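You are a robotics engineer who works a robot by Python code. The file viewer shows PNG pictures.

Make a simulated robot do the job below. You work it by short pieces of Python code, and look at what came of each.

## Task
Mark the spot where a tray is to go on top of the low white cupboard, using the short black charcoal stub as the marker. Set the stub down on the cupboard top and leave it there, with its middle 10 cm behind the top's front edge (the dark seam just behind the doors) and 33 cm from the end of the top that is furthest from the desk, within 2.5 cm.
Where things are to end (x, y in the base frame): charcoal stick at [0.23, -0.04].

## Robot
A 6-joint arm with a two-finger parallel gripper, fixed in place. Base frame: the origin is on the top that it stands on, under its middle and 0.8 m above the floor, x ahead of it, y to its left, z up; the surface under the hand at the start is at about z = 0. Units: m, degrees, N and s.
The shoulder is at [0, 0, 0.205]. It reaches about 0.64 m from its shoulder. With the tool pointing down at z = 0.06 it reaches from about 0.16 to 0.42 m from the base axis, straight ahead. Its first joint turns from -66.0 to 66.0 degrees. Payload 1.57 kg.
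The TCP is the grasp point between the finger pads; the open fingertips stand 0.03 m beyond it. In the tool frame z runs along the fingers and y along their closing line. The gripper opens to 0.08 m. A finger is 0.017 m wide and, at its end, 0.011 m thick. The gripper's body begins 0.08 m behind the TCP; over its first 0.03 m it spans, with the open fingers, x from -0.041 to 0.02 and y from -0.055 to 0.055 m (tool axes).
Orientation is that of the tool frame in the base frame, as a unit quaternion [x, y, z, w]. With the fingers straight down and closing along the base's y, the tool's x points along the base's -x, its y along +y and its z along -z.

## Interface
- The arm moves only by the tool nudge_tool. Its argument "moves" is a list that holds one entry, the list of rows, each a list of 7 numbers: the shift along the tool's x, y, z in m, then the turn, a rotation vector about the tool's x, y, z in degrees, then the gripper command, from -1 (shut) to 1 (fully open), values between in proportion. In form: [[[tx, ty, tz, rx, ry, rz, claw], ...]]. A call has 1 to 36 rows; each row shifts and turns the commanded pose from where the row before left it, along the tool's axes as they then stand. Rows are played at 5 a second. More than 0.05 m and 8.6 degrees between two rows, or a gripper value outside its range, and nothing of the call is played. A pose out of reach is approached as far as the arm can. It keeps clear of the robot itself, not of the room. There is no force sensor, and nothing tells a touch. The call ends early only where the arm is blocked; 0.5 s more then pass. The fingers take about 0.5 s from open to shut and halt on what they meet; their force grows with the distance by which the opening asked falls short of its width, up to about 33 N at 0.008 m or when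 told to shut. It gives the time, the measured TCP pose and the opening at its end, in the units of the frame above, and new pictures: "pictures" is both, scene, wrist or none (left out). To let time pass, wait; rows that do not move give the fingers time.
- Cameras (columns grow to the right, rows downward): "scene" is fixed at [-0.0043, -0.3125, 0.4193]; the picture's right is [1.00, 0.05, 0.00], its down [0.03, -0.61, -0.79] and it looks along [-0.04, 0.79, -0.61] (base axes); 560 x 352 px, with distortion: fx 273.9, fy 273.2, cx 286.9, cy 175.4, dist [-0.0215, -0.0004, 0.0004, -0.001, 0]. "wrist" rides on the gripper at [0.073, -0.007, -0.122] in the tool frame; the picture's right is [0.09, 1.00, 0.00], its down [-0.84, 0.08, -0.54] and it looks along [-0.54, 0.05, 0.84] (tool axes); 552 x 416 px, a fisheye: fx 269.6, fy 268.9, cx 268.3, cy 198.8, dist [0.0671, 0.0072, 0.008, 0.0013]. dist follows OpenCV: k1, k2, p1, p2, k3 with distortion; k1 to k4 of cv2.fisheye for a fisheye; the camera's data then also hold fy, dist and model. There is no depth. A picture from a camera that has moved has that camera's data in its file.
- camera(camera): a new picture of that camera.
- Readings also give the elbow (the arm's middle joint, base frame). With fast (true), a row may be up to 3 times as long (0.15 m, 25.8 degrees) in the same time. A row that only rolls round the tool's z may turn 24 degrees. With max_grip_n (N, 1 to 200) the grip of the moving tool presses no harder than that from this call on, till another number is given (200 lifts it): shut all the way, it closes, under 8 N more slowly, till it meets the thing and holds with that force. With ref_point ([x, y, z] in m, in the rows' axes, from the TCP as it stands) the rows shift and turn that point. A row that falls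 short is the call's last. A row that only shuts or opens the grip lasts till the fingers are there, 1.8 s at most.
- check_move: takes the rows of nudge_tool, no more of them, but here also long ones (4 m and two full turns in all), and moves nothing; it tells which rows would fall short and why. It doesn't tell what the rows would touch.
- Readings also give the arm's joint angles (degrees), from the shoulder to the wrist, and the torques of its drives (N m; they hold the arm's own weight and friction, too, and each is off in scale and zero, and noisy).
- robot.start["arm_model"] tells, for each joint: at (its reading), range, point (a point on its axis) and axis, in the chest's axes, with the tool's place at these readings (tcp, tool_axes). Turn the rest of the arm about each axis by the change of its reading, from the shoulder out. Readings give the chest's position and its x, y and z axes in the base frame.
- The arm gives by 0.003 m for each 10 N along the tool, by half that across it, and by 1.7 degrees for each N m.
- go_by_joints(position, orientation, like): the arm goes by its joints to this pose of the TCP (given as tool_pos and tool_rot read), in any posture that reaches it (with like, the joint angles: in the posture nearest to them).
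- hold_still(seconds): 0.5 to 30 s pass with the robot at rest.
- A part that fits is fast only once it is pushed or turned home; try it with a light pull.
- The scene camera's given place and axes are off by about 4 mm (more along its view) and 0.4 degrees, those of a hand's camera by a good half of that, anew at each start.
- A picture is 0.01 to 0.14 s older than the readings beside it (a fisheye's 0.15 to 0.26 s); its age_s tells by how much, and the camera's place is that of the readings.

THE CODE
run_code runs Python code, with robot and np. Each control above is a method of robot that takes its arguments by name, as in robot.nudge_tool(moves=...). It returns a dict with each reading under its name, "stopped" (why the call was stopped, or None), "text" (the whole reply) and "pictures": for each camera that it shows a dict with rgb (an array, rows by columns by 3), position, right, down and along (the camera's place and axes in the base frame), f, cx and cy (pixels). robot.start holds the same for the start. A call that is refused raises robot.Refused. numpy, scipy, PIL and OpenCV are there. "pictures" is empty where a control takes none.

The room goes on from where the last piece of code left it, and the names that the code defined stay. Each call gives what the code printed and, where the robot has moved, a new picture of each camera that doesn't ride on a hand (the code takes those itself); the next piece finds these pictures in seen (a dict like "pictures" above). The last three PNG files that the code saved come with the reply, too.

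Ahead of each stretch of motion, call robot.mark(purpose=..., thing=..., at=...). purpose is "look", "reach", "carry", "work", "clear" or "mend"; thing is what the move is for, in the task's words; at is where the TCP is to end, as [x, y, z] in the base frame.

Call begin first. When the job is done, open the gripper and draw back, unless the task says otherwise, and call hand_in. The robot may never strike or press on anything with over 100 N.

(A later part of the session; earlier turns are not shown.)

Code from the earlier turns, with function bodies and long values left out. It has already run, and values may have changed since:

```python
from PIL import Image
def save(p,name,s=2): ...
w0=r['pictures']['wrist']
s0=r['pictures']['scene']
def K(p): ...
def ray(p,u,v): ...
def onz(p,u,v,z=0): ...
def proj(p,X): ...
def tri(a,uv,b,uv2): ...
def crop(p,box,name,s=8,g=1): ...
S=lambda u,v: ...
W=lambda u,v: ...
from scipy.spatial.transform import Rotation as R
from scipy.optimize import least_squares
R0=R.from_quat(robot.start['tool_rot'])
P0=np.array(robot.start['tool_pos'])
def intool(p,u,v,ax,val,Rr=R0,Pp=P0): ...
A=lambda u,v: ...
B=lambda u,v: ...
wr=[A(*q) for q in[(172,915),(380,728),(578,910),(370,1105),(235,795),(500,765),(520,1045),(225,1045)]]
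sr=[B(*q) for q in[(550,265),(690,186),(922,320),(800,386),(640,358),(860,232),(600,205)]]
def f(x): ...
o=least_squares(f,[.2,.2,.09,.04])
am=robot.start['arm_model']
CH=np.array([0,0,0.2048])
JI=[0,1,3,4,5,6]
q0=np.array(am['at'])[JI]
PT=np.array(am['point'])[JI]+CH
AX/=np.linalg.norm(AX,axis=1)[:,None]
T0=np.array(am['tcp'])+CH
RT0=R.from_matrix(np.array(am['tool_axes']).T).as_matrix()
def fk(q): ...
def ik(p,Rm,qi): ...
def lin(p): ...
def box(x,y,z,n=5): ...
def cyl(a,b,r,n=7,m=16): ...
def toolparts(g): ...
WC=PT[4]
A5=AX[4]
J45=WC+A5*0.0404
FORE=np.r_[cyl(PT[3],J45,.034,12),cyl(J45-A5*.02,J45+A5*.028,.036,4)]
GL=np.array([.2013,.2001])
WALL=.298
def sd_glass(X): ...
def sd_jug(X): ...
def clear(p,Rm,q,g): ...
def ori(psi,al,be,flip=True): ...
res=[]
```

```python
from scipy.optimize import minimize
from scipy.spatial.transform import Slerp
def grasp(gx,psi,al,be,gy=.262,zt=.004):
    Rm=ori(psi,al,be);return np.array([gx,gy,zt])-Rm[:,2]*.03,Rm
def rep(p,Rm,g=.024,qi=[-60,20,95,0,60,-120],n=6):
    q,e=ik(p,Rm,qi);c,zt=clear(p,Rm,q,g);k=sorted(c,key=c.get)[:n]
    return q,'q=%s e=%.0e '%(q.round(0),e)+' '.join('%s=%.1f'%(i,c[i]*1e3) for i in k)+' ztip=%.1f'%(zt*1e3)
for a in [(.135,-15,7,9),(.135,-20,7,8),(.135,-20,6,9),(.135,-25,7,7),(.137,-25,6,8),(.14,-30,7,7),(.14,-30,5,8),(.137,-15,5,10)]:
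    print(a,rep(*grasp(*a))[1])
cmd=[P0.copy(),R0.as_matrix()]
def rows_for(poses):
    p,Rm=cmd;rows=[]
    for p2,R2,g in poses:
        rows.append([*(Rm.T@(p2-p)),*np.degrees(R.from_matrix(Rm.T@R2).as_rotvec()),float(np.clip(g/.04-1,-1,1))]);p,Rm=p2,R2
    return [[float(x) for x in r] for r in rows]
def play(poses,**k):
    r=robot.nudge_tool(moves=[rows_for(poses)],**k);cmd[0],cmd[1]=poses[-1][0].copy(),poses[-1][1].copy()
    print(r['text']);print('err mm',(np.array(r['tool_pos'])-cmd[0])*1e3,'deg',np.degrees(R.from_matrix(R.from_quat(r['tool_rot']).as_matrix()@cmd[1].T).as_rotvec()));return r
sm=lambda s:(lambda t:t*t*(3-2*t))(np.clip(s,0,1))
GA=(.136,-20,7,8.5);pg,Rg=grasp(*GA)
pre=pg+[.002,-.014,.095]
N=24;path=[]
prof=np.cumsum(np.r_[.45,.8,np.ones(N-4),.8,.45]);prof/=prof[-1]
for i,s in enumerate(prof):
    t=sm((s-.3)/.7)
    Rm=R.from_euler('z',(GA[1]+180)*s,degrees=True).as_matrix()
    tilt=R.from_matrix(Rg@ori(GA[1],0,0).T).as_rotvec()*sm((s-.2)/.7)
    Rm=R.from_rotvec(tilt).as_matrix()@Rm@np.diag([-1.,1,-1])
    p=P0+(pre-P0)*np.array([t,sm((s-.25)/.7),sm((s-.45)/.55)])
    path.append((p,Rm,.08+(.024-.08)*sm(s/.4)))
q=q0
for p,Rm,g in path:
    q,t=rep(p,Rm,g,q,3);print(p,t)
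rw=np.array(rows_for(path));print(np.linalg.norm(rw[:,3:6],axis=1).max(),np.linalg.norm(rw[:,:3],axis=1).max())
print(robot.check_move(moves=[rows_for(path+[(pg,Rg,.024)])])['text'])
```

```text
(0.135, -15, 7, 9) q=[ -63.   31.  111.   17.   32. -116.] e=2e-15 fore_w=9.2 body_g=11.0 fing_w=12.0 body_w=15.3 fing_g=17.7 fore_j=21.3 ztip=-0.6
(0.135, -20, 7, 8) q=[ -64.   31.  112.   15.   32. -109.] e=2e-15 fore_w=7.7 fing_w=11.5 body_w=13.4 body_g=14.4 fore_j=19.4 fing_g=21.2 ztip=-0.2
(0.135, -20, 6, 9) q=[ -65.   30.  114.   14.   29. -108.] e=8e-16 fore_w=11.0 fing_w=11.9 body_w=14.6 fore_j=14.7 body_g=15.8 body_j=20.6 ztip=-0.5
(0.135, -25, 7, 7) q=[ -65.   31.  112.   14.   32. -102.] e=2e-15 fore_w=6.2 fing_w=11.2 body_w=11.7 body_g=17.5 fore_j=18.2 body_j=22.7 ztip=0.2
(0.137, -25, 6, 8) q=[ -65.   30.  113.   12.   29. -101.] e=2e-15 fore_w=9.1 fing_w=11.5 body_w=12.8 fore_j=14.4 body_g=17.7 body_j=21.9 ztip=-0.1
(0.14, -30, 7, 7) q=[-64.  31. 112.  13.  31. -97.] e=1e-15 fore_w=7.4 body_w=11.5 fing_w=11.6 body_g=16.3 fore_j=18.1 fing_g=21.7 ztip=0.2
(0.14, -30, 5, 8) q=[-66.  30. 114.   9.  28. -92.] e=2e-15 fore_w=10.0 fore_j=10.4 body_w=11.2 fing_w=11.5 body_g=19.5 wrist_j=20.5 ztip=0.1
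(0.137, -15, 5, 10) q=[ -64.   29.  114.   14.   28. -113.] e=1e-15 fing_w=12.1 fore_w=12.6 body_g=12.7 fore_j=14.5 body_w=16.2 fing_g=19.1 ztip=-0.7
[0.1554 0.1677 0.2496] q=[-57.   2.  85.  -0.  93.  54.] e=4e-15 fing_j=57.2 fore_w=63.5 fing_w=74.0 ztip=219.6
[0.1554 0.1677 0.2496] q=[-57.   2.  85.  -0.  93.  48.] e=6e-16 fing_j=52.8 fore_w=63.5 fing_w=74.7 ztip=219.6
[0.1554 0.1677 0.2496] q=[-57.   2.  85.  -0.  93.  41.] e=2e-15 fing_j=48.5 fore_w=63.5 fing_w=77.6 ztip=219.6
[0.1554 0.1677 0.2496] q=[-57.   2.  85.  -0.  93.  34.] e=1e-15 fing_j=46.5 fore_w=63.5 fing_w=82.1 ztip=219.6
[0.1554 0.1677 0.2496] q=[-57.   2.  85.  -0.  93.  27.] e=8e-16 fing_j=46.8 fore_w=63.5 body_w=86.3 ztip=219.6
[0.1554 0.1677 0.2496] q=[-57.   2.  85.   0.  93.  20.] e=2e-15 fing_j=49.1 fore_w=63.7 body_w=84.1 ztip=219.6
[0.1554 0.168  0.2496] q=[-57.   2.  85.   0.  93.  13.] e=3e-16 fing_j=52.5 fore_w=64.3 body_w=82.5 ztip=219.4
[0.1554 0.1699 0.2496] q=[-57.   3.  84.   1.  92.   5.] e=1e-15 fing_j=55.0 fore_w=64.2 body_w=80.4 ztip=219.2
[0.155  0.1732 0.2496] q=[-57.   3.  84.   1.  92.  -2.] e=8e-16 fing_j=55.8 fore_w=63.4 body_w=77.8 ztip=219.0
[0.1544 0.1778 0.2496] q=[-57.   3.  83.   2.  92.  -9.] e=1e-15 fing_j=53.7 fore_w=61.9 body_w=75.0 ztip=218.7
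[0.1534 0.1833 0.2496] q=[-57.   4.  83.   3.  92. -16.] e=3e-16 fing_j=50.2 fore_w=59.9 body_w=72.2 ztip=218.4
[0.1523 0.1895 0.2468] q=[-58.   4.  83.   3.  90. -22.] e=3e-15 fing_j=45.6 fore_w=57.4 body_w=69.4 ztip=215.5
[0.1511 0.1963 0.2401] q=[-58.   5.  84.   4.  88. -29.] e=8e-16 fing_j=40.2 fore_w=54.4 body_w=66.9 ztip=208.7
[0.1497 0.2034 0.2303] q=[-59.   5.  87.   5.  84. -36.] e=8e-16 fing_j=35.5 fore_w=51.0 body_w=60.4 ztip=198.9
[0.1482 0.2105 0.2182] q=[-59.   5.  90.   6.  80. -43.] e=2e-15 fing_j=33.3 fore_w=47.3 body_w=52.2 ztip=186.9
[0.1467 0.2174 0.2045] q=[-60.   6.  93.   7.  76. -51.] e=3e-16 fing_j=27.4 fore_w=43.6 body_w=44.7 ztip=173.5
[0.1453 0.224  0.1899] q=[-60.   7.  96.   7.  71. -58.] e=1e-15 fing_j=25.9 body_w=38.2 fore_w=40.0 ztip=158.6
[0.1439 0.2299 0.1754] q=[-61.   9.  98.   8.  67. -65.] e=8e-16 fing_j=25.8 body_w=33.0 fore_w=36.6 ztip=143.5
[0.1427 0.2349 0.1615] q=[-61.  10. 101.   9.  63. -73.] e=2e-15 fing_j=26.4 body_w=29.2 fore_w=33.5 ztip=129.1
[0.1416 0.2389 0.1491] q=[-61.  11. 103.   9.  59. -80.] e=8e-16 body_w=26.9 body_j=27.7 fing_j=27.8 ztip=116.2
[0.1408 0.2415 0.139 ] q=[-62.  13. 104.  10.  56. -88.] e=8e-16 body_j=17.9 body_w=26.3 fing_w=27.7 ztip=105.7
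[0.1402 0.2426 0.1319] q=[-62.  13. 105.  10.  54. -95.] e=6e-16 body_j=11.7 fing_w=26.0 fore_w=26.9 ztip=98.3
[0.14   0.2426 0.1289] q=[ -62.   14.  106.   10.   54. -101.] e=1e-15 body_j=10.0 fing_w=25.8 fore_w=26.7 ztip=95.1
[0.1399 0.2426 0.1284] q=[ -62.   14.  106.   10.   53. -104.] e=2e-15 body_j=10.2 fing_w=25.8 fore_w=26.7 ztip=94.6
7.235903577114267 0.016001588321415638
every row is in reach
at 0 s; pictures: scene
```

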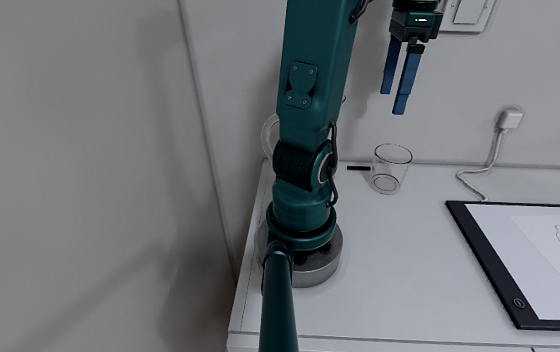

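```python
GA=(.137,-15,6.5,9.5);pg,Rg=grasp(*GA)
pre=pg+[.010,-.009,.105]
path=[]
for i,s in enumerate(prof):
    t=sm((s-.3)/.7)
    Rm=R.from_euler('z',(GA[1]+180)*s,degrees=True).as_matrix()
    tilt=R.from_matrix(Rg@ori(GA[1],0,0).T).as_rotvec()*sm((s-.2)/.7)
    Rm=R.from_rotvec(tilt).as_matrix()@Rm@np.diag([-1.,1,-1])
    p=P0+(pre-P0)*np.array([t,sm((s-.2)/.7),sm((s-.45)/.55)])
    path.append((p,Rm,.08+(.024-.08)*sm(s/.4)))
q=q0
for p,Rm,g in path[12:]:
    q,t=rep(p,Rm,g,q,4);print(p,t)
for h in (.09,.075,.06,.045,.03,.015,0):
    print(h,rep(pg+[.01*sm(h/.07),-.009*h/.105,h],Rg,n=5)[1])
```

```text
[0.1536 0.2066 0.2409] q=[-59.   7.  81.   4.  88. -31.] e=1e-15 fing_j=41.4 fore_w=45.6 body_w=58.1 wrist_w=71.4 ztip=209.5
[0.153  0.2141 0.2319] q=[-59.   8.  83.   5.  85. -39.] e=8e-16 fing_j=38.3 fore_w=41.7 body_w=48.9 wrist_w=66.0 ztip=200.6
[0.1524 0.2215 0.2208] q=[-59.   8.  85.   6.  81. -46.] e=6e-16 fing_j=37.5 fore_w=37.9 body_w=40.7 fing_w=58.6 ztip=189.6
[0.1518 0.2284 0.2082] q=[-60.   9.  88.   7.  77. -54.] e=1e-15 body_w=33.7 fing_j=33.7 fore_w=34.2 fing_w=48.8 ztip=177.1
[0.1512 0.2346 0.1948] q=[-60.  10.  91.   8.  73. -62.] e=6e-16 body_w=28.0 fore_w=30.9 fing_j=32.6 fing_w=40.1 ztip=163.2
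[0.1507 0.2398 0.1815] q=[-60.  11.  93.   8.  69. -70.] e=8e-16 body_w=23.9 fore_w=28.0 fing_w=32.7 fing_j=33.5 ztip=149.2
[0.1502 0.2438 0.1687] q=[-60.  12.  96.   9.  65. -78.] e=2e-15 body_w=21.5 fore_w=25.8 fing_w=26.9 fing_j=35.0 ztip=136.0
[0.1497 0.2464 0.1574] q=[-60.  13.  98.  10.  62. -85.] e=1e-15 body_w=21.1 fing_w=23.0 fore_w=24.3 fing_j=36.9 ztip=124.1
[0.1494 0.2474 0.1481] q=[-60.  14.  99.  10.  59. -93.] e=2e-15 fing_w=21.3 body_w=22.7 fore_w=23.8 body_j=30.0 ztip=114.5
[0.1491 0.2474 0.1416] q=[ -60.   14.  101.   10.   58. -101.] e=6e-16 fing_w=20.9 fore_w=23.4 body_w=24.0 body_j=24.6 ztip=107.7
[0.149  0.2474 0.1388] q=[ -60.   15.  101.   10.   57. -107.] e=1e-15 fing_w=20.9 fing_g=21.7 body_j=23.2 fore_w=23.3 ztip=104.8
[0.149  0.2474 0.1384] q=[ -60.   15.  101.   10.   57. -110.] e=2e-15 fing_g=20.5 fing_w=21.1 fore_w=23.3 body_j=23.5 ztip=104.3
0.09 q=[ -61.   16.  104.   11.   53. -111.] e=8e-16 body_j=18.6 fing_g=18.8 fing_w=19.8 fore_w=21.3 body_w=23.8 ztip=89.3
0.075 q=[ -61.   18.  105.   11.   49. -112.] e=2e-15 fing_g=13.7 fing_w=18.5 body_j=18.9 fore_w=19.4 body_w=22.5 ztip=74.3
0.06 q=[ -61.   20.  107.   12.   45. -113.] e=1e-15 fing_g=13.1 fing_w=17.2 fore_w=17.6 body_j=19.2 body_w=21.2 ztip=59.3
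0.045 q=[ -61.   23.  109.   13.   42. -113.] e=3e-15 fing_g=14.2 fing_w=15.9 fore_w=16.1 body_j=18.3 body_w=19.9 ztip=44.3
0.03 q=[ -62.   25.  110.   14.   38. -114.] e=1e-15 fing_w=14.6 fore_w=14.8 fing_g=16.1 body_j=17.2 body_w=18.6 ztip=29.3
0.015 q=[ -63.   27.  112.   15.   34. -115.] e=2e-15 fore_w=12.9 fing_w=13.3 fing_g=17.1 body_w=17.3 body_j=22.1 ztip=14.3
0 q=[ -63.   30.  112.   16.   31. -116.] e=2e-15 body_g=10.2 fore_w=10.7 fing_w=12.1 body_w=16.0 fing_g=16.6 ztip=-0.7
at 0 s; pictures: none, as the robot has not moved
```

```python
robot.mark(purpose='reach',thing='charcoal stub',at=[float(x) for x in pg])
r1=play(path)
w1=robot.camera(camera='wrist')['pictures']['wrist'];s1=robot.camera(camera='scene')['pictures']['scene']
save(w1,'w1.png');crop(s1,(260,0,480,210),'s1.png',5,.7)
```

```text
time: 5.3
tool_pos: [0.1497, 0.2473, 0.1381]
tool_rot: [0.987, -0.125, -0.045, -0.089]
finger_gap: 0.024
joint angles: [-60.3, 14.9, 0.0, 101.2, 10.5, 56.8, -110.6]
joint torques: [0.72, -4.65, 0.43, -2.26, -0.23, -0.13, -0.08]
elbow: [0.0388, 0.0673, 0.4167]
joints allow a turn about the tool's z of: [280.0, -60.0]
chest position: [0.0005, -0.0003, 0.2039]
chest axes: [[1.0, 0.0, 0.0], [0.0, 1.0, 0.0], [0.0, 0.0, 1.0]]
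err mm [ 0.6929 -0.0691 -0.2984] deg [-0.0402 -0.0222  0.0228]
at 5 s; pictures: scene, w1.png, s1.png
```

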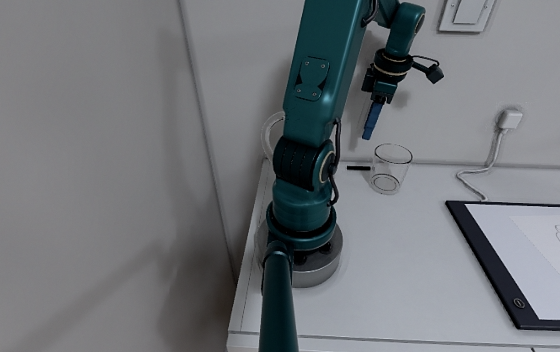

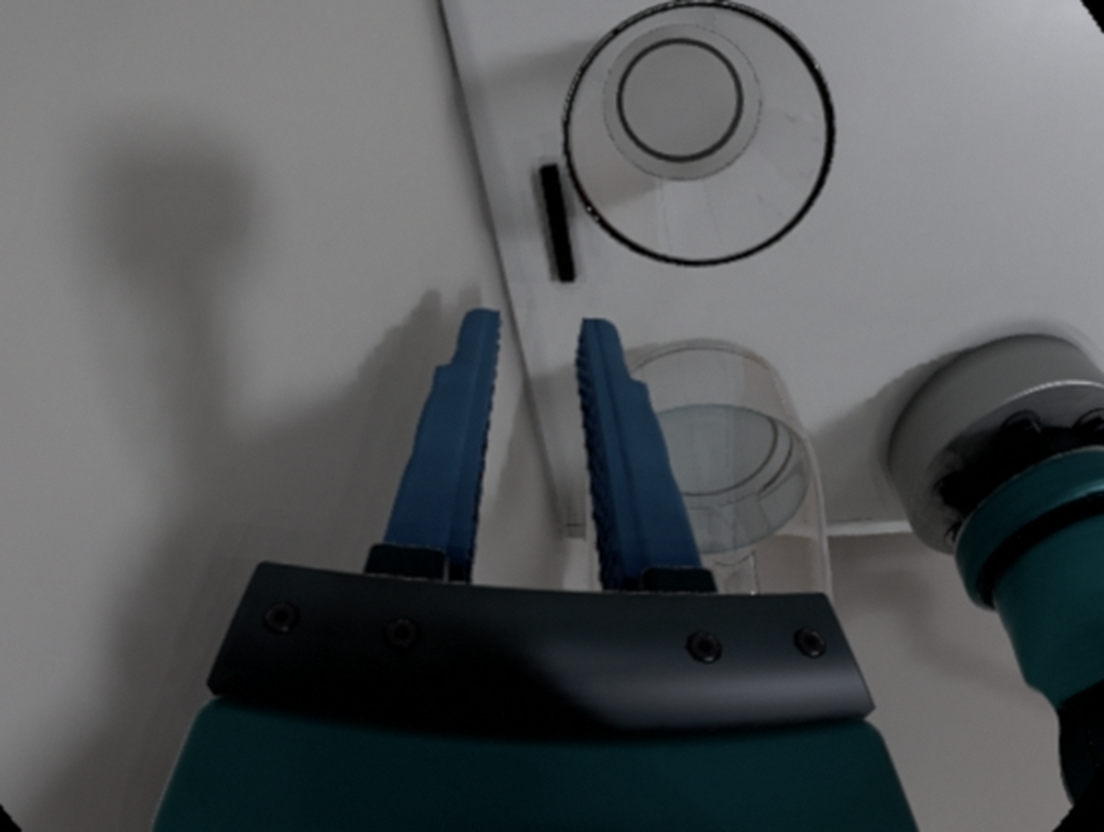

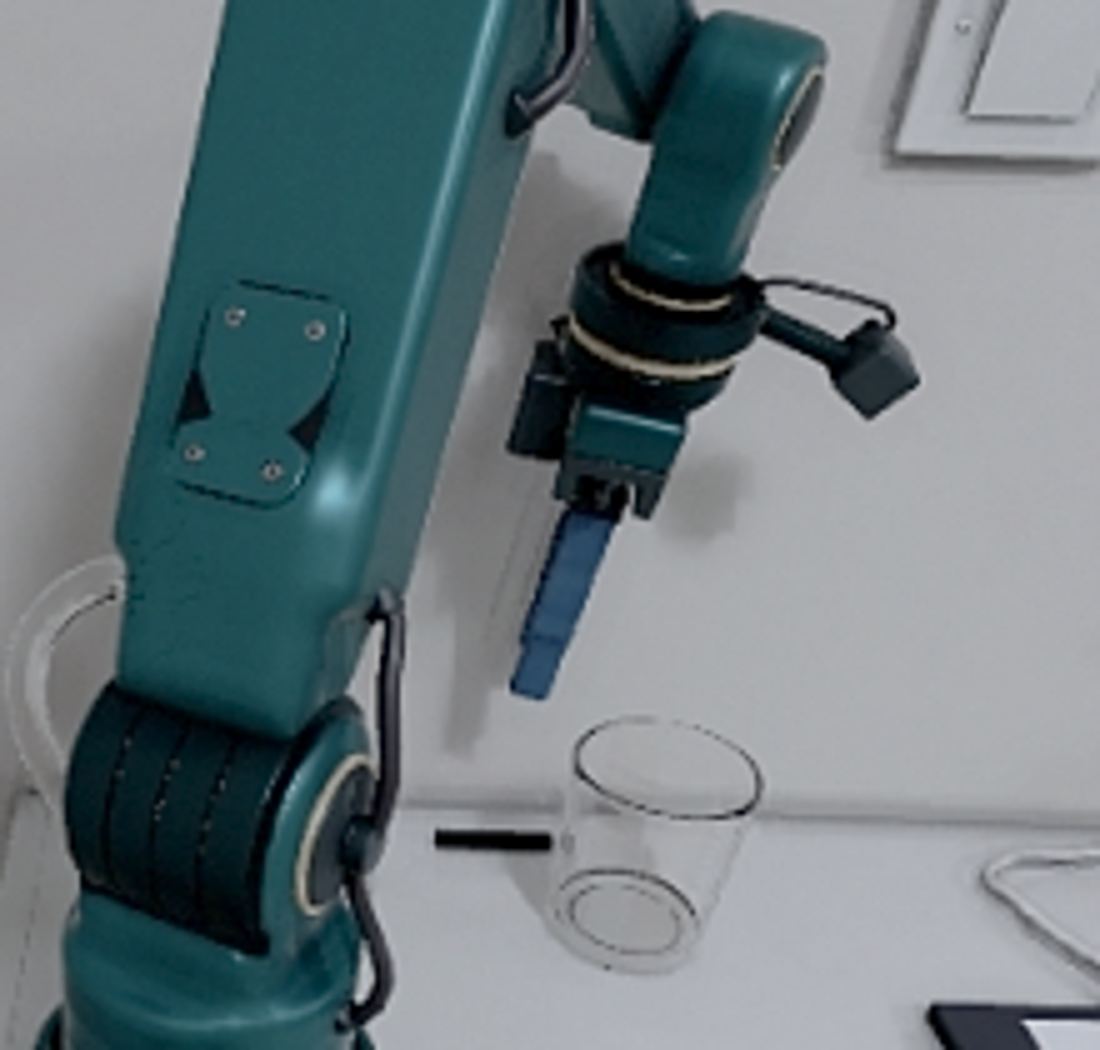

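```python
from PIL import ImageDraw
print('stub',tri(w0,A(665,472),w1,W(567,281)),tri(w0,A(618,727),w1,W(548,165)))
print([onz(w1,*W(*q),.006) for q in[(567,281),(548,165)]])
print('wall',[onz(w1,*W(*q)) for q in[(441,10),(460,90),(492,230),(512,305),(550,490)]])
print('end',[onz(w1,*W(*q)) for q in[(570,536),(835,533),(900,532),(840,521)]])
wr1=[W(*q) for q in[(564,135),(700,3),(832,125),(695,264),(590,212),(790,225),(610,37),(795,40)]]
def f(x): return [np.hypot(*(onz(p,*q,x[2])[:2]-x[:2]))-x[3] for p,L in((w0,wr),(w1,wr1)) for q in L]
o=least_squares(f,[.2,.2,.09,.04]);print('glass',o.x,o.fun)
def overlay(s,r,g,name,bx=(300,0,480,190),k=6):
    q=np.array(r['joint angles'])[JI];p=np.array(r['tool_pos']);Rm=R.from_quat(r['tool_rot']).as_matrix();L=fk(q)[2]
    im=Image.fromarray((255*(s['rgb']/255.)**.6).astype('uint8')).crop(bx);im=im.resize((im.width*k,im.height*k),Image.BICUBIC);d=ImageDraw.Draw(im)
    for X,c in((FORE@L[3][0].T+L[3][1],'red'),(p+toolparts(g)['body']@Rm.T,'yellow'),(np.array([WC,J45])@L[3][0].T+L[3][1],'white')):
        for u,v in (proj(s,X)+.5-bx[:2])*k: d.ellipse((u-1.5,v-1.5,u+1.5,v+1.5),fill=c)
    im.save(name)
overlay(s1,r1,.024,'a.png')
crop(s1,(350,0,450,70),'b.png',12,.55)
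crop(w1,(200,60,340,200),'c.png',8,.7)
```

```text
stub (array([0.1197, 0.2602, 0.0151]), array([[0.3303, 0.0076]]), array([[ 0.4157, -0.1442]])) (array([0.1779, 0.2597, 0.0181]), array([[0.4631, 0.0068]]), array([[ 0.6915, -0.2457]]))
[array([0.1153, 0.2624, 0.006 ]), array([0.1751, 0.2628, 0.006 ])]
wall [array([0.2521, 0.2993, 0.    ]), array([0.2149, 0.2985, 0.    ]), array([0.1443, 0.2976, 0.    ]), array([0.1007, 0.2955, 0.    ]), array([-0.0452,  0.2967,  0.    ])]
end [array([-0.0973,  0.2889,  0.    ]), array([-0.0942,  0.0899,  0.    ]), array([-0.0963,  0.038 ,  0.    ]), array([-0.0805,  0.0891,  0.    ])]
glass [0.1989 0.201  0.0988 0.0371] [ 0.002   0.0005 -0.0012  0.0011  0.0002 -0.0006 -0.0003  0.0015  0.0009
 -0.0012 -0.0014  0.0003  0.0011 -0.0013 -0.0004 -0.0012]
at 5 s; pictures: a.png, b.png, c.png
```

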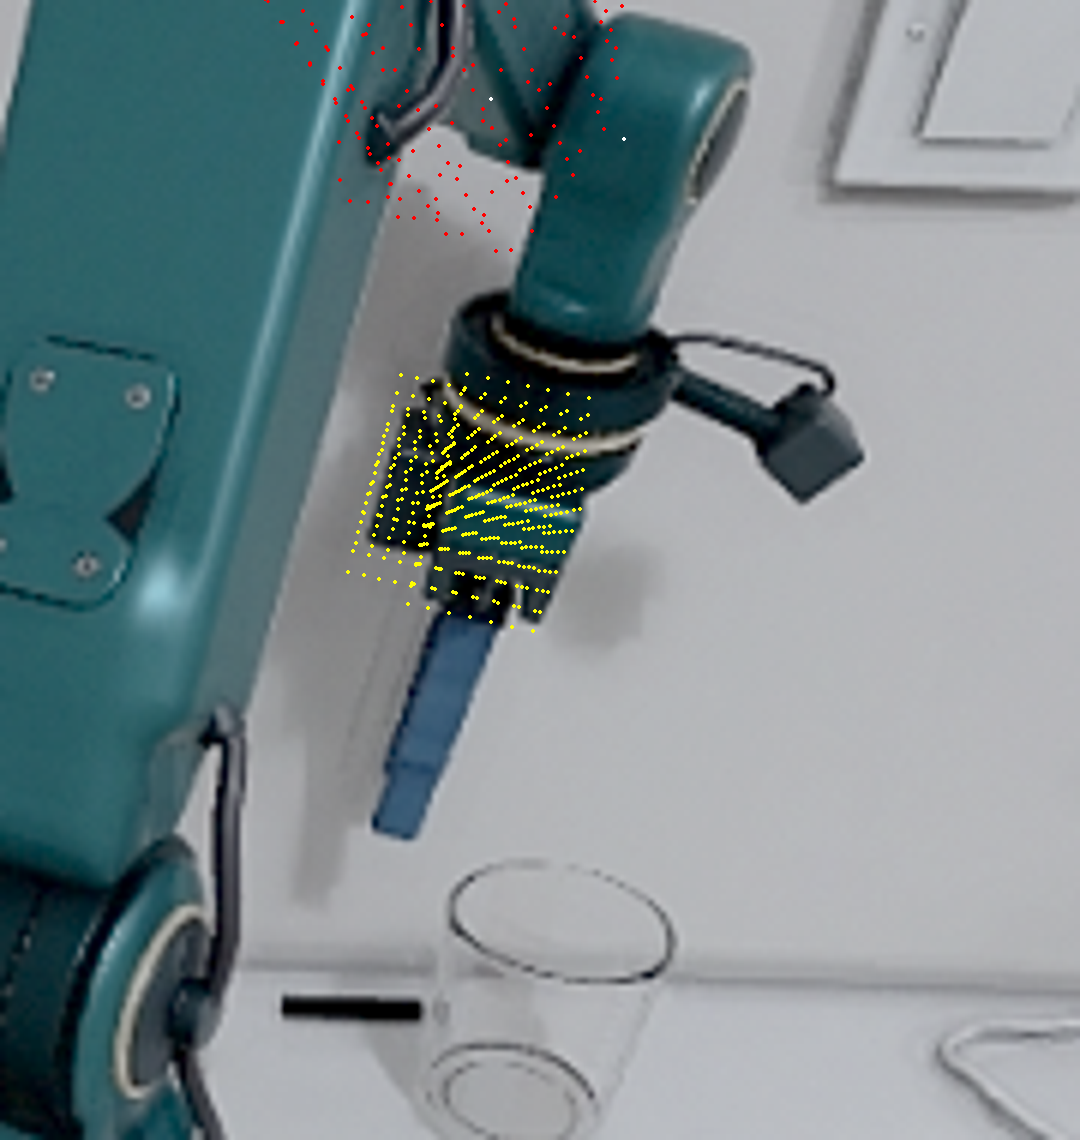

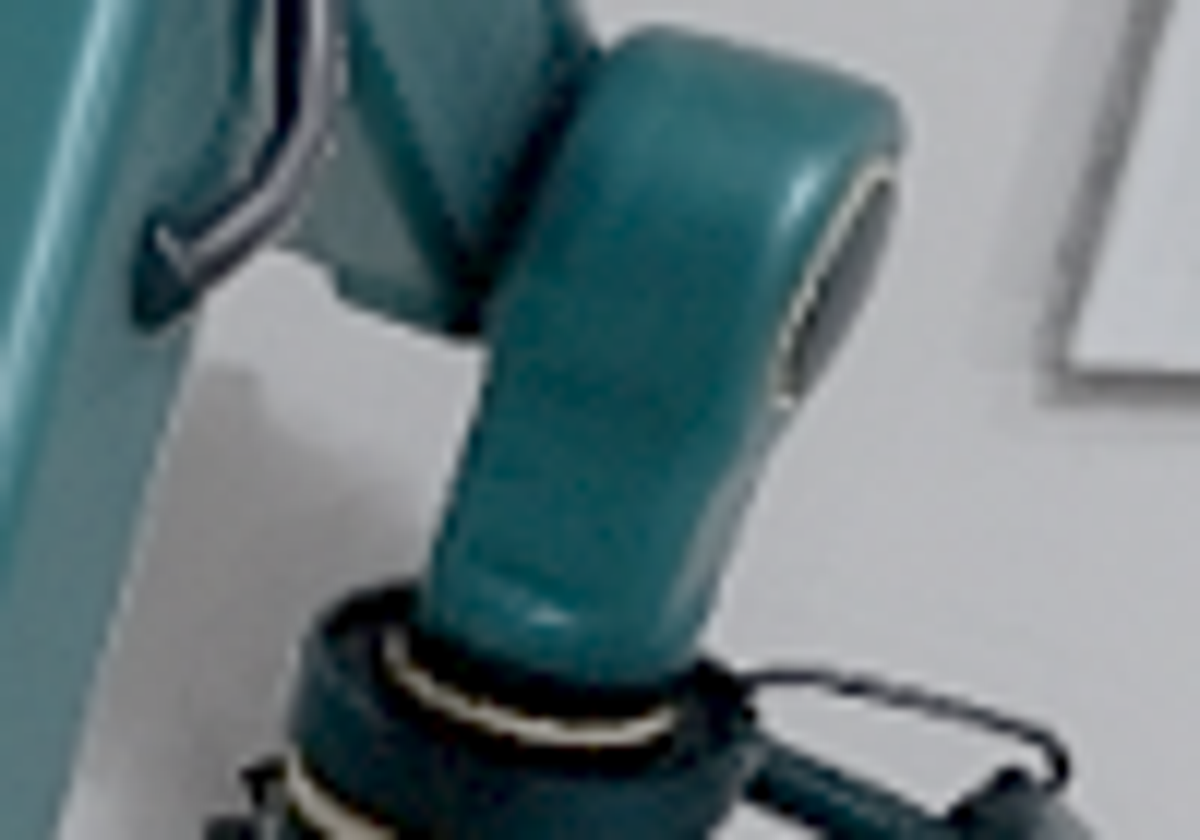

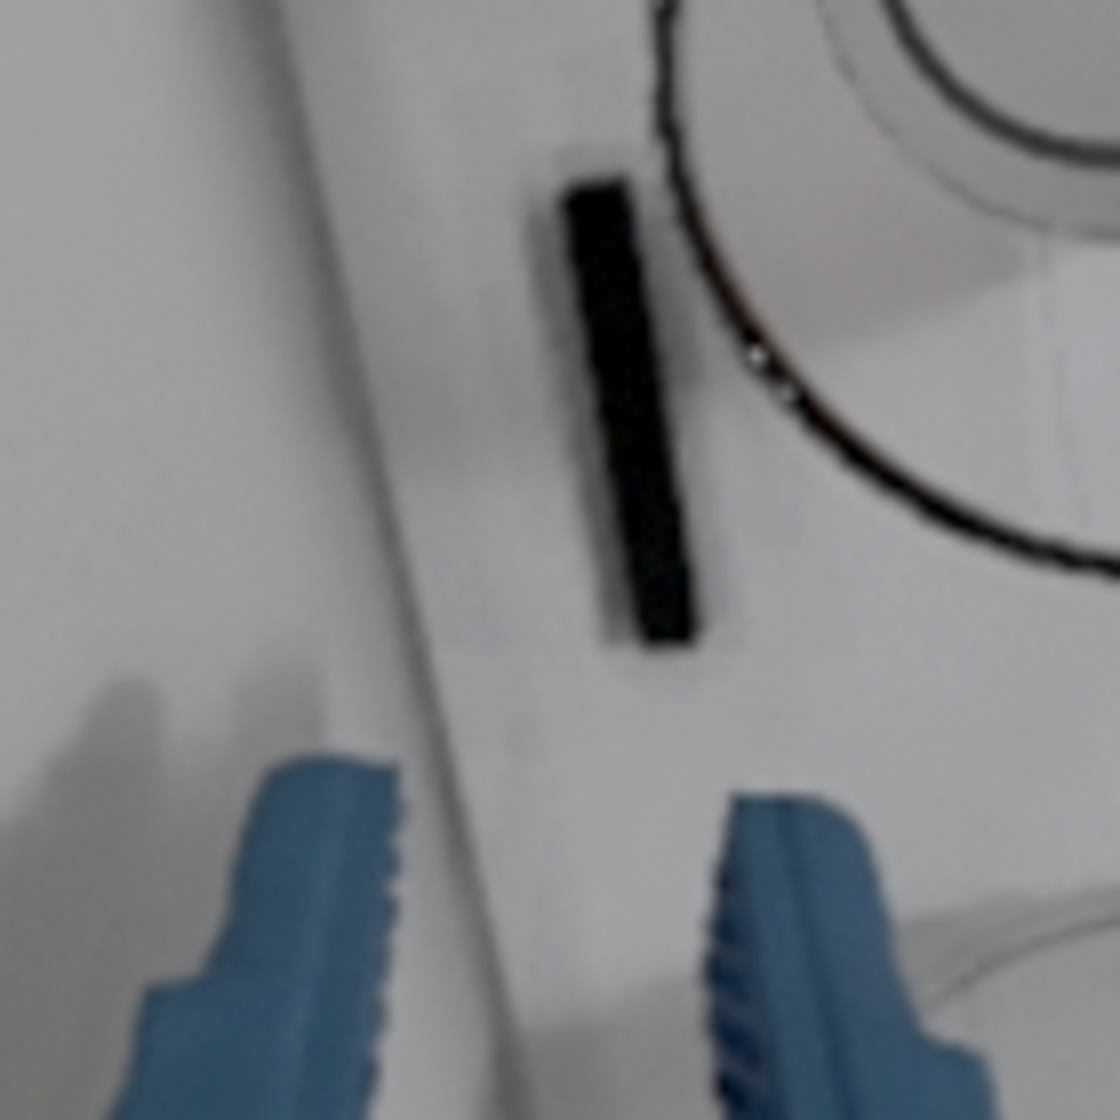

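```python
FORE=np.r_[cyl(PT[3],J45,.027,12),cyl(J45-A5*.02,J45+A5*.022,.026,4)]
GL=np.array([.199,.2008]);WALL=.297
for a in [(.137,-15,6.5,9.5),(.137,-15,6.5,8),(.137,-12,6,8),(.137,-15,7,7),(.139,-15,6.5,7.5),(.137,-10,5.5,8)]:
    print(a,rep(*grasp(*a,gy=.2623),g=.022)[1])
for n,q in dict(L=(398,765),R=(735,795)).items(): 
    uv=(200+(q[0]+.5)/8-.5,60+(q[1]+.5)/8-.5);print(n,intool(w1,*uv,2,.03,R.from_quat(r1['tool_rot']),np.array(r1['tool_pos'])),intool(w1,*uv,0,.0075,R.from_quat(r1['tool_rot']),np.array(r1['tool_pos'])))
```

```text
(0.137, -15, 6.5, 9.5) q=[ -63.   30.  112.   16.   31. -116.] e=2e-15 body_g=8.8 fing_w=11.7 fing_g=14.3 body_w=14.7 fore_w=21.0 body_j=25.6 ztip=-0.6
(0.137, -15, 6.5, 8) q=[ -63.   31.  110.   15.   33. -114.] e=1e-15 body_g=9.7 fing_w=11.1 body_w=11.8 fing_g=14.3 fore_w=15.9 body_j=26.7 ztip=-0.0
(0.137, -12, 6, 8) q=[ -64.   31.  110.   14.   33. -116.] e=1e-15 body_g=9.2 fing_w=11.1 body_w=11.6 fing_g=13.1 fore_w=14.8 body_j=27.4 ztip=0.1
(0.137, -15, 7, 7) q=[ -63.   32.  109.   15.   35. -114.] e=1e-15 body_g=9.8 body_w=10.0 fing_w=10.6 fore_w=12.4 fing_g=13.6 wrist_w=26.2 ztip=0.3
(0.139, -15, 6.5, 7.5) q=[ -63.   32.  109.   14.   34. -114.] e=2e-15 body_g=9.4 body_w=10.8 fing_w=10.8 fing_g=12.5 fore_w=14.0 wrist_w=27.2 ztip=0.2
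(0.137, -10, 5.5, 8) q=[ -64.   31.  110.   14.   33. -118.] e=1e-15 body_g=9.3 fing_w=11.2 body_w=11.6 fing_g=12.7 fore_w=14.2 wrist_w=26.8 ztip=0.1
L [ 0.0044 -0.0132  0.03  ] [ 0.0075 -0.0129  0.023 ]
R [0.0043 0.013  0.03  ] [0.0075 0.0121 0.0229]
at 5 s; pictures: none, as the robot has not moved
```

```python
GA=(.138,-15,6.5,8);pg,Rg=grasp(*GA,gy=.2623,zt=.0037)
sl=Slerp([0,1],R.from_matrix([cmd[1],Rg]));off=cmd[0]-pg
def appr(h): return pg+[off[0]*sm(h/.075),off[1]*h/off[2],h]
hs=off[2]+(0.02-off[2])*np.array([.06,.18,.34,.5,.66,.8,.92,1])
path=[(appr(h),sl(min(1,(i+1)/7)).as_matrix(),.024) for i,h in enumerate(hs)]
for p,Rm,g in path: print(p,rep(p,Rm,g,n=4)[1])
robot.mark(purpose='reach',thing='charcoal stub',at=[float(x) for x in pg])
r2=play(path)
w2=robot.camera(camera='wrist')['pictures']['wrist'];s2=robot.camera(camera='scene')['pictures']['scene']
save(w2,'w2.png');crop(s2,(300,30,460,210),'s2.png',6,.7);crop(w2,(200,60,340,200),'c.png',8,.7)
```

```text
[0.149  0.2479 0.1333] q=[ -61.   15.  102.   10.   56. -110.] e=8e-16 fing_g=17.4 fing_w=19.7 body_j=21.4 body_w=23.2 ztip=99.2
[0.149  0.2488 0.1231] q=[ -61.   17.  103.   11.   53. -111.] e=3e-15 fing_g=16.6 body_j=18.7 fing_w=18.8 body_w=21.9 ztip=89.1
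[0.149  0.2501 0.1094] q=[ -61.   19.  105.   11.   50. -111.] e=8e-16 fing_g=12.2 fing_w=17.5 body_j=19.0 body_w=20.3 ztip=75.5
[0.1484 0.2514 0.0958] q=[ -61.   21.  106.   11.   47. -112.] e=6e-16 fing_g=12.2 fing_w=16.2 body_w=18.7 body_j=19.3 ztip=61.9
[0.1466 0.2527 0.0822] q=[ -62.   23.  107.   12.   44. -112.] e=6e-16 fing_g=12.0 fing_w=14.9 body_w=17.1 body_j=18.5 ztip=48.4
[0.1445 0.2539 0.0703] q=[ -62.   25.  108.   12.   41. -112.] e=3e-15 fing_g=11.9 fing_w=13.7 body_w=15.6 body_j=17.5 ztip=36.5
[0.1428 0.2549 0.06  ] q=[ -63.   26.  109.   13.   39. -112.] e=1e-15 fing_w=12.7 fing_g=13.2 body_w=14.3 body_j=18.3 ztip=26.4
[0.1418 0.2555 0.0532] q=[ -63.   28.  109.   13.   37. -113.] e=2e-15 fing_w=12.1 fing_g=13.0 body_w=13.7 fore_w=18.7 ztip=19.5
time: 7.4
tool_pos: [0.1423, 0.2573, 0.0544]
tool_rot: [0.988, -0.126, -0.048, -0.077]
finger_gap: 0.024
joint angles: [-62.7, 27.8, 0.0, 108.6, 13.3, 37.9, -112.9]
joint torques: [-0.16, -4.89, 0.37, -1.54, -0.18, -0.14, 0.0]
elbow: [0.0614, 0.1133, 0.3964]
joints allow a turn about the tool's z of: [280.0, -60.0]
chest position: [0.0005, -0.0003, 0.2039]
chest axes: [[1.0, 0.0, 0.0], [0.0, 1.0, 0.0], [0.0, 0.0, 1.0]]
err mm [0.5496 1.796  1.1829] deg [0.0792 0.1063 0.0153]
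at 7 s; pictures: scene, w2.png, s2.png, c.png
```

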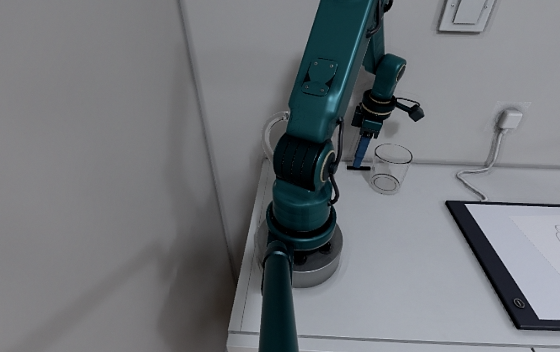

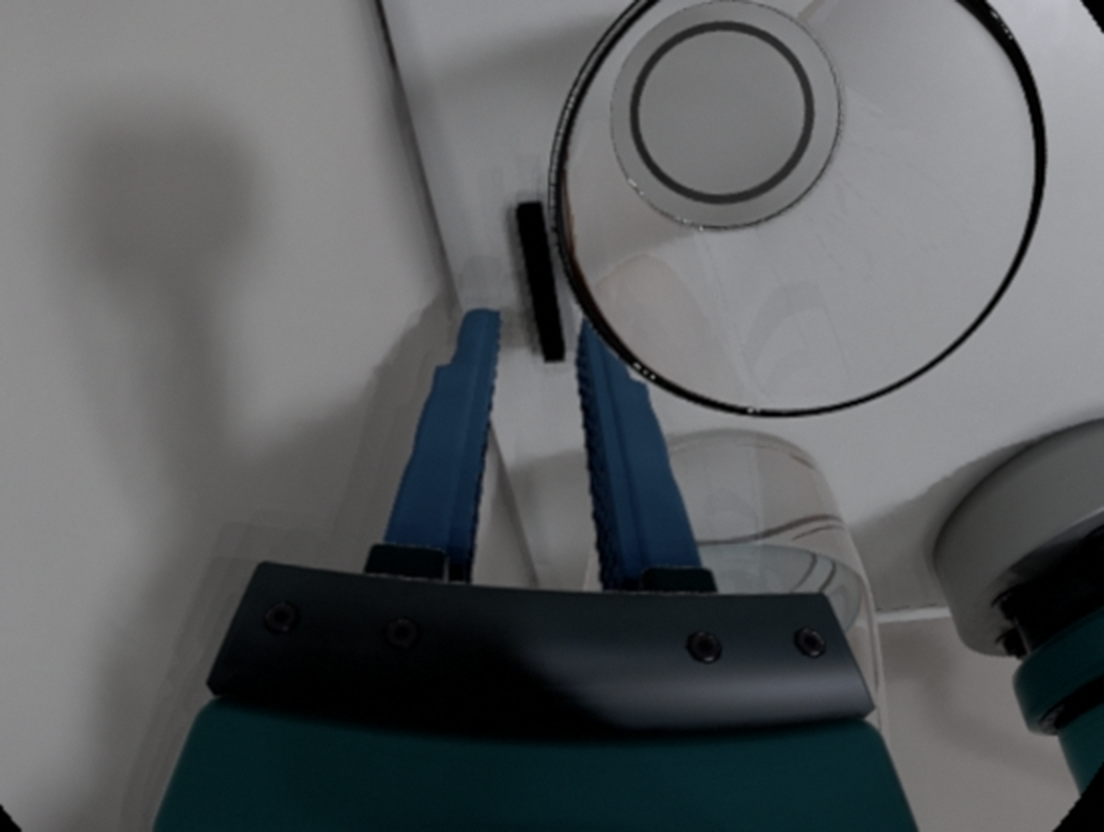

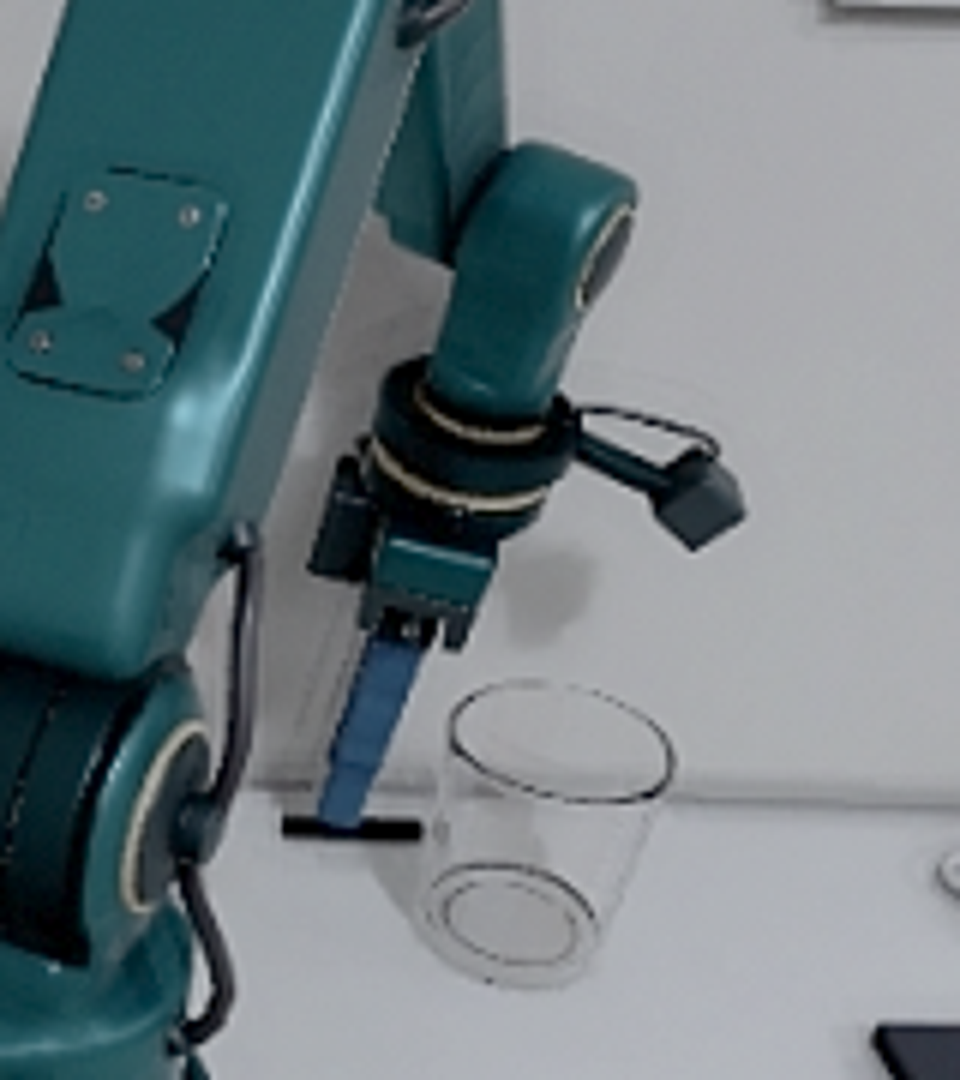

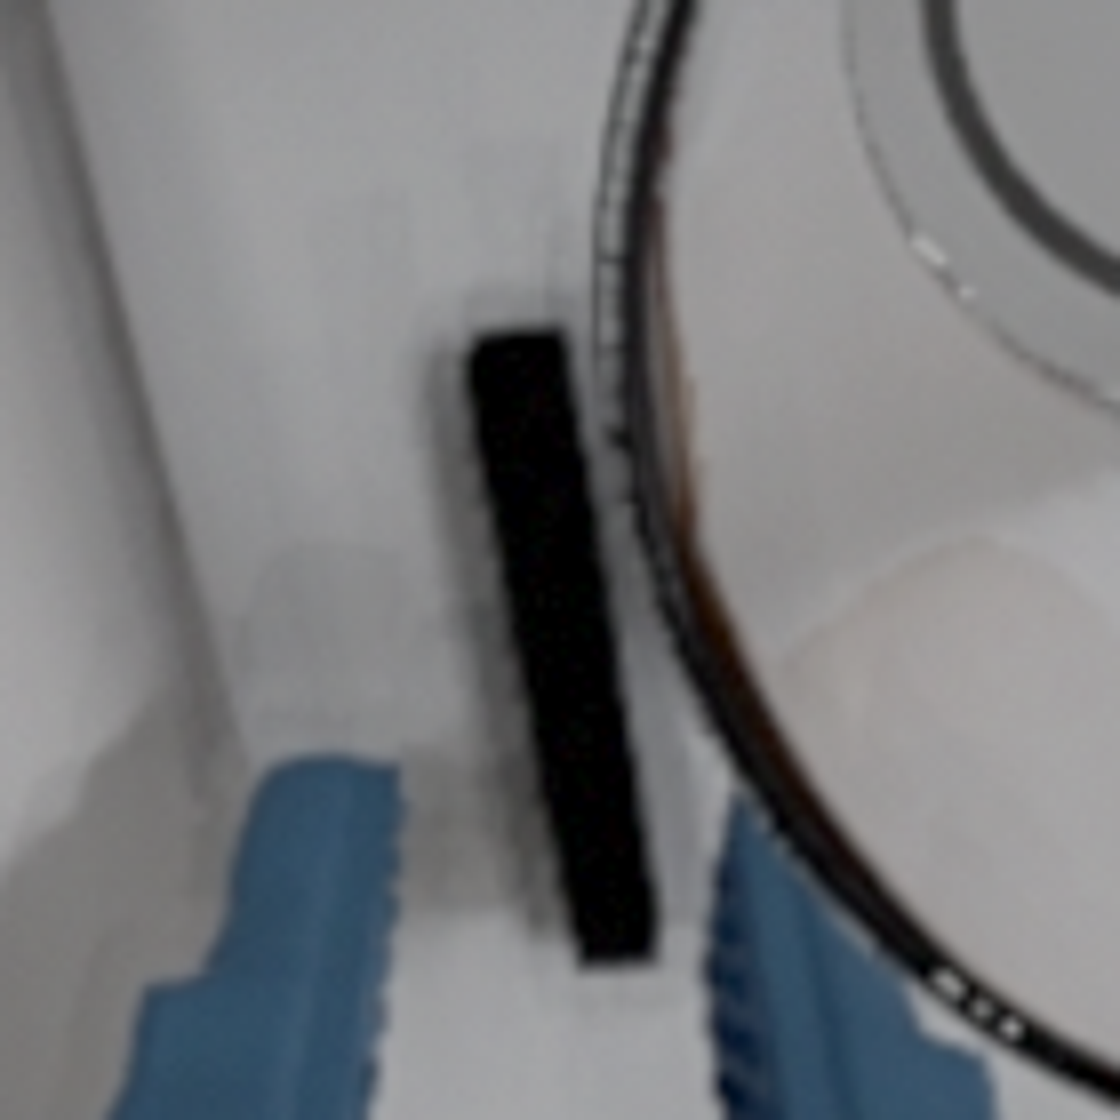

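```python
C=lambda u,v:(200+(u+.5)/8-.5,60+(v+.5)/8-.5)
print([onz(w2,*C(*q),.007) for q in[(515,332),(618,965),(470,340),(565,330),(580,965),(657,962)]])
print(tri(w1,C(668,646),w2,C(618,965)),tri(w1,C(595,180),w2,C(515,332)))
wr2=[W(*q) for q in[(553,205),(1040,150),(785,412),(650,376),(985,315),(600,45)]]
def f(x): return [np.hypot(*(onz(p,*q,x[2])[:2]-x[:2]))-x[3] for p,L in((w1,wr1),(w2,wr2)) for q in L]
o=least_squares(f,[.2,.2,.09,.04]);print('glass',o.x,o.fun)
print(fk(np.array(r2['joint angles'])[JI])[0],r2['tool_pos'],fk(np.array(r1['joint angles'])[JI])[0],r1['tool_pos'])
print(pg,pg+Rg[:,2]*.03)
```

```text
[array([0.1761, 0.2623, 0.007 ]), array([0.1165, 0.2632, 0.007 ]), array([0.1759, 0.2659, 0.007 ]), array([0.1758, 0.2584, 0.007 ]), array([0.1167, 0.2668, 0.007 ]), array([0.1166, 0.2596, 0.007 ])]
(array([0.1143, 0.2635, 0.0038]), array([[-0.4789, -0.0213]]), array([[0.6242, 0.0402]])) (array([ 0.1738,  0.2639, -0.0007]), array([[-0.0567, -0.0202]]), array([[0.0496, 0.0309]]))
glass [0.1961 0.2015 0.0885 0.0391] [ 0.0001  0.      0.0003 -0.0001  0.0001 -0.0006 -0.0001  0.0007 -0.
 -0.0007  0.      0.0004  0.0004 -0.0004]
[0.1429 0.2569 0.0538] [0.1423, 0.2573, 0.0544] [0.1496 0.2478 0.1377] [0.1497, 0.2473, 0.1381]
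[0.1402 0.2574 0.0332] [0.138  0.2623 0.0037]
at 7 s; pictures: none, as the robot has not moved
```

```python
pg,Rg=grasp(*GA,gy=.2623,zt=.003)
a=cmd[0].copy()
path=[(a+(pg-a)*s,Rg,.0205) for s in (.25,.55,.82,.96,1)]
r3=play(path,max_grip_n=8)
if r3['stopped'] is None and abs(r3['tool_pos'][2]-pg[2])<.0025:
    r3=play([(pg,Rg,0.)],max_grip_n=8)
w3=robot.camera(camera='wrist')['pictures']['wrist'];s3=robot.camera(camera='scene')['pictures']['scene']
save(w3,'w3.png');crop(s3,(300,30,460,210),'s3.png',6,.7);crop(w3,(200,80,340,220),'c.png',8,.7)
```

```text
time: 8.6
tool_pos: [0.1422, 0.2576, 0.0331]
tool_rot: [0.988, -0.126, -0.048, -0.077]
finger_gap: 0.0208
joint angles: [-63.1, 31.5, 0.0, 109.5, 14.8, 33.3, -114.4]
joint torques: [-0.55, -5.1, 0.35, -0.93, -0.06, 0.05, 0.04]
elbow: [0.062, 0.1236, 0.3859]
joints allow a turn about the tool's z of: [280.0, -50.0]
chest position: [0.0005, -0.0003, 0.2039]
chest axes: [[1.0, 0.0, 0.0], [0.0, 1.0, 0.0], [0.0, 0.0, 1.0]]
err mm [1.9933 0.186  0.5829] deg [0.0792 0.1063 0.0153]
time: 9.9
tool_pos: [0.1409, 0.2575, 0.033]
tool_rot: [0.988, -0.125, -0.045, -0.075]
finger_gap: 0.0074
joint angles: [-63.4, 31.6, 0.0, 109.7, 14.4, 33.1, -114.0]
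joint torques: [0.31, -5.63, 0.36, -1.21, -0.09, -0.05, -0.06]
elbow: [0.0619, 0.124, 0.3866]
joints allow a turn about the tool's z of: [280.0, -50.0]
chest position: [0.0005, -0.0003, 0.2039]
chest axes: [[1.0, 0.0, 0.0], [0.0, 1.0, 0.0], [0.0, 0.0, 1.0]]
err mm [0.6933 0.086  0.4829] deg [-0.1852 -0.2133  0.1131]
at 10 s; pictures: scene, w3.png, s3.png, c.png
```

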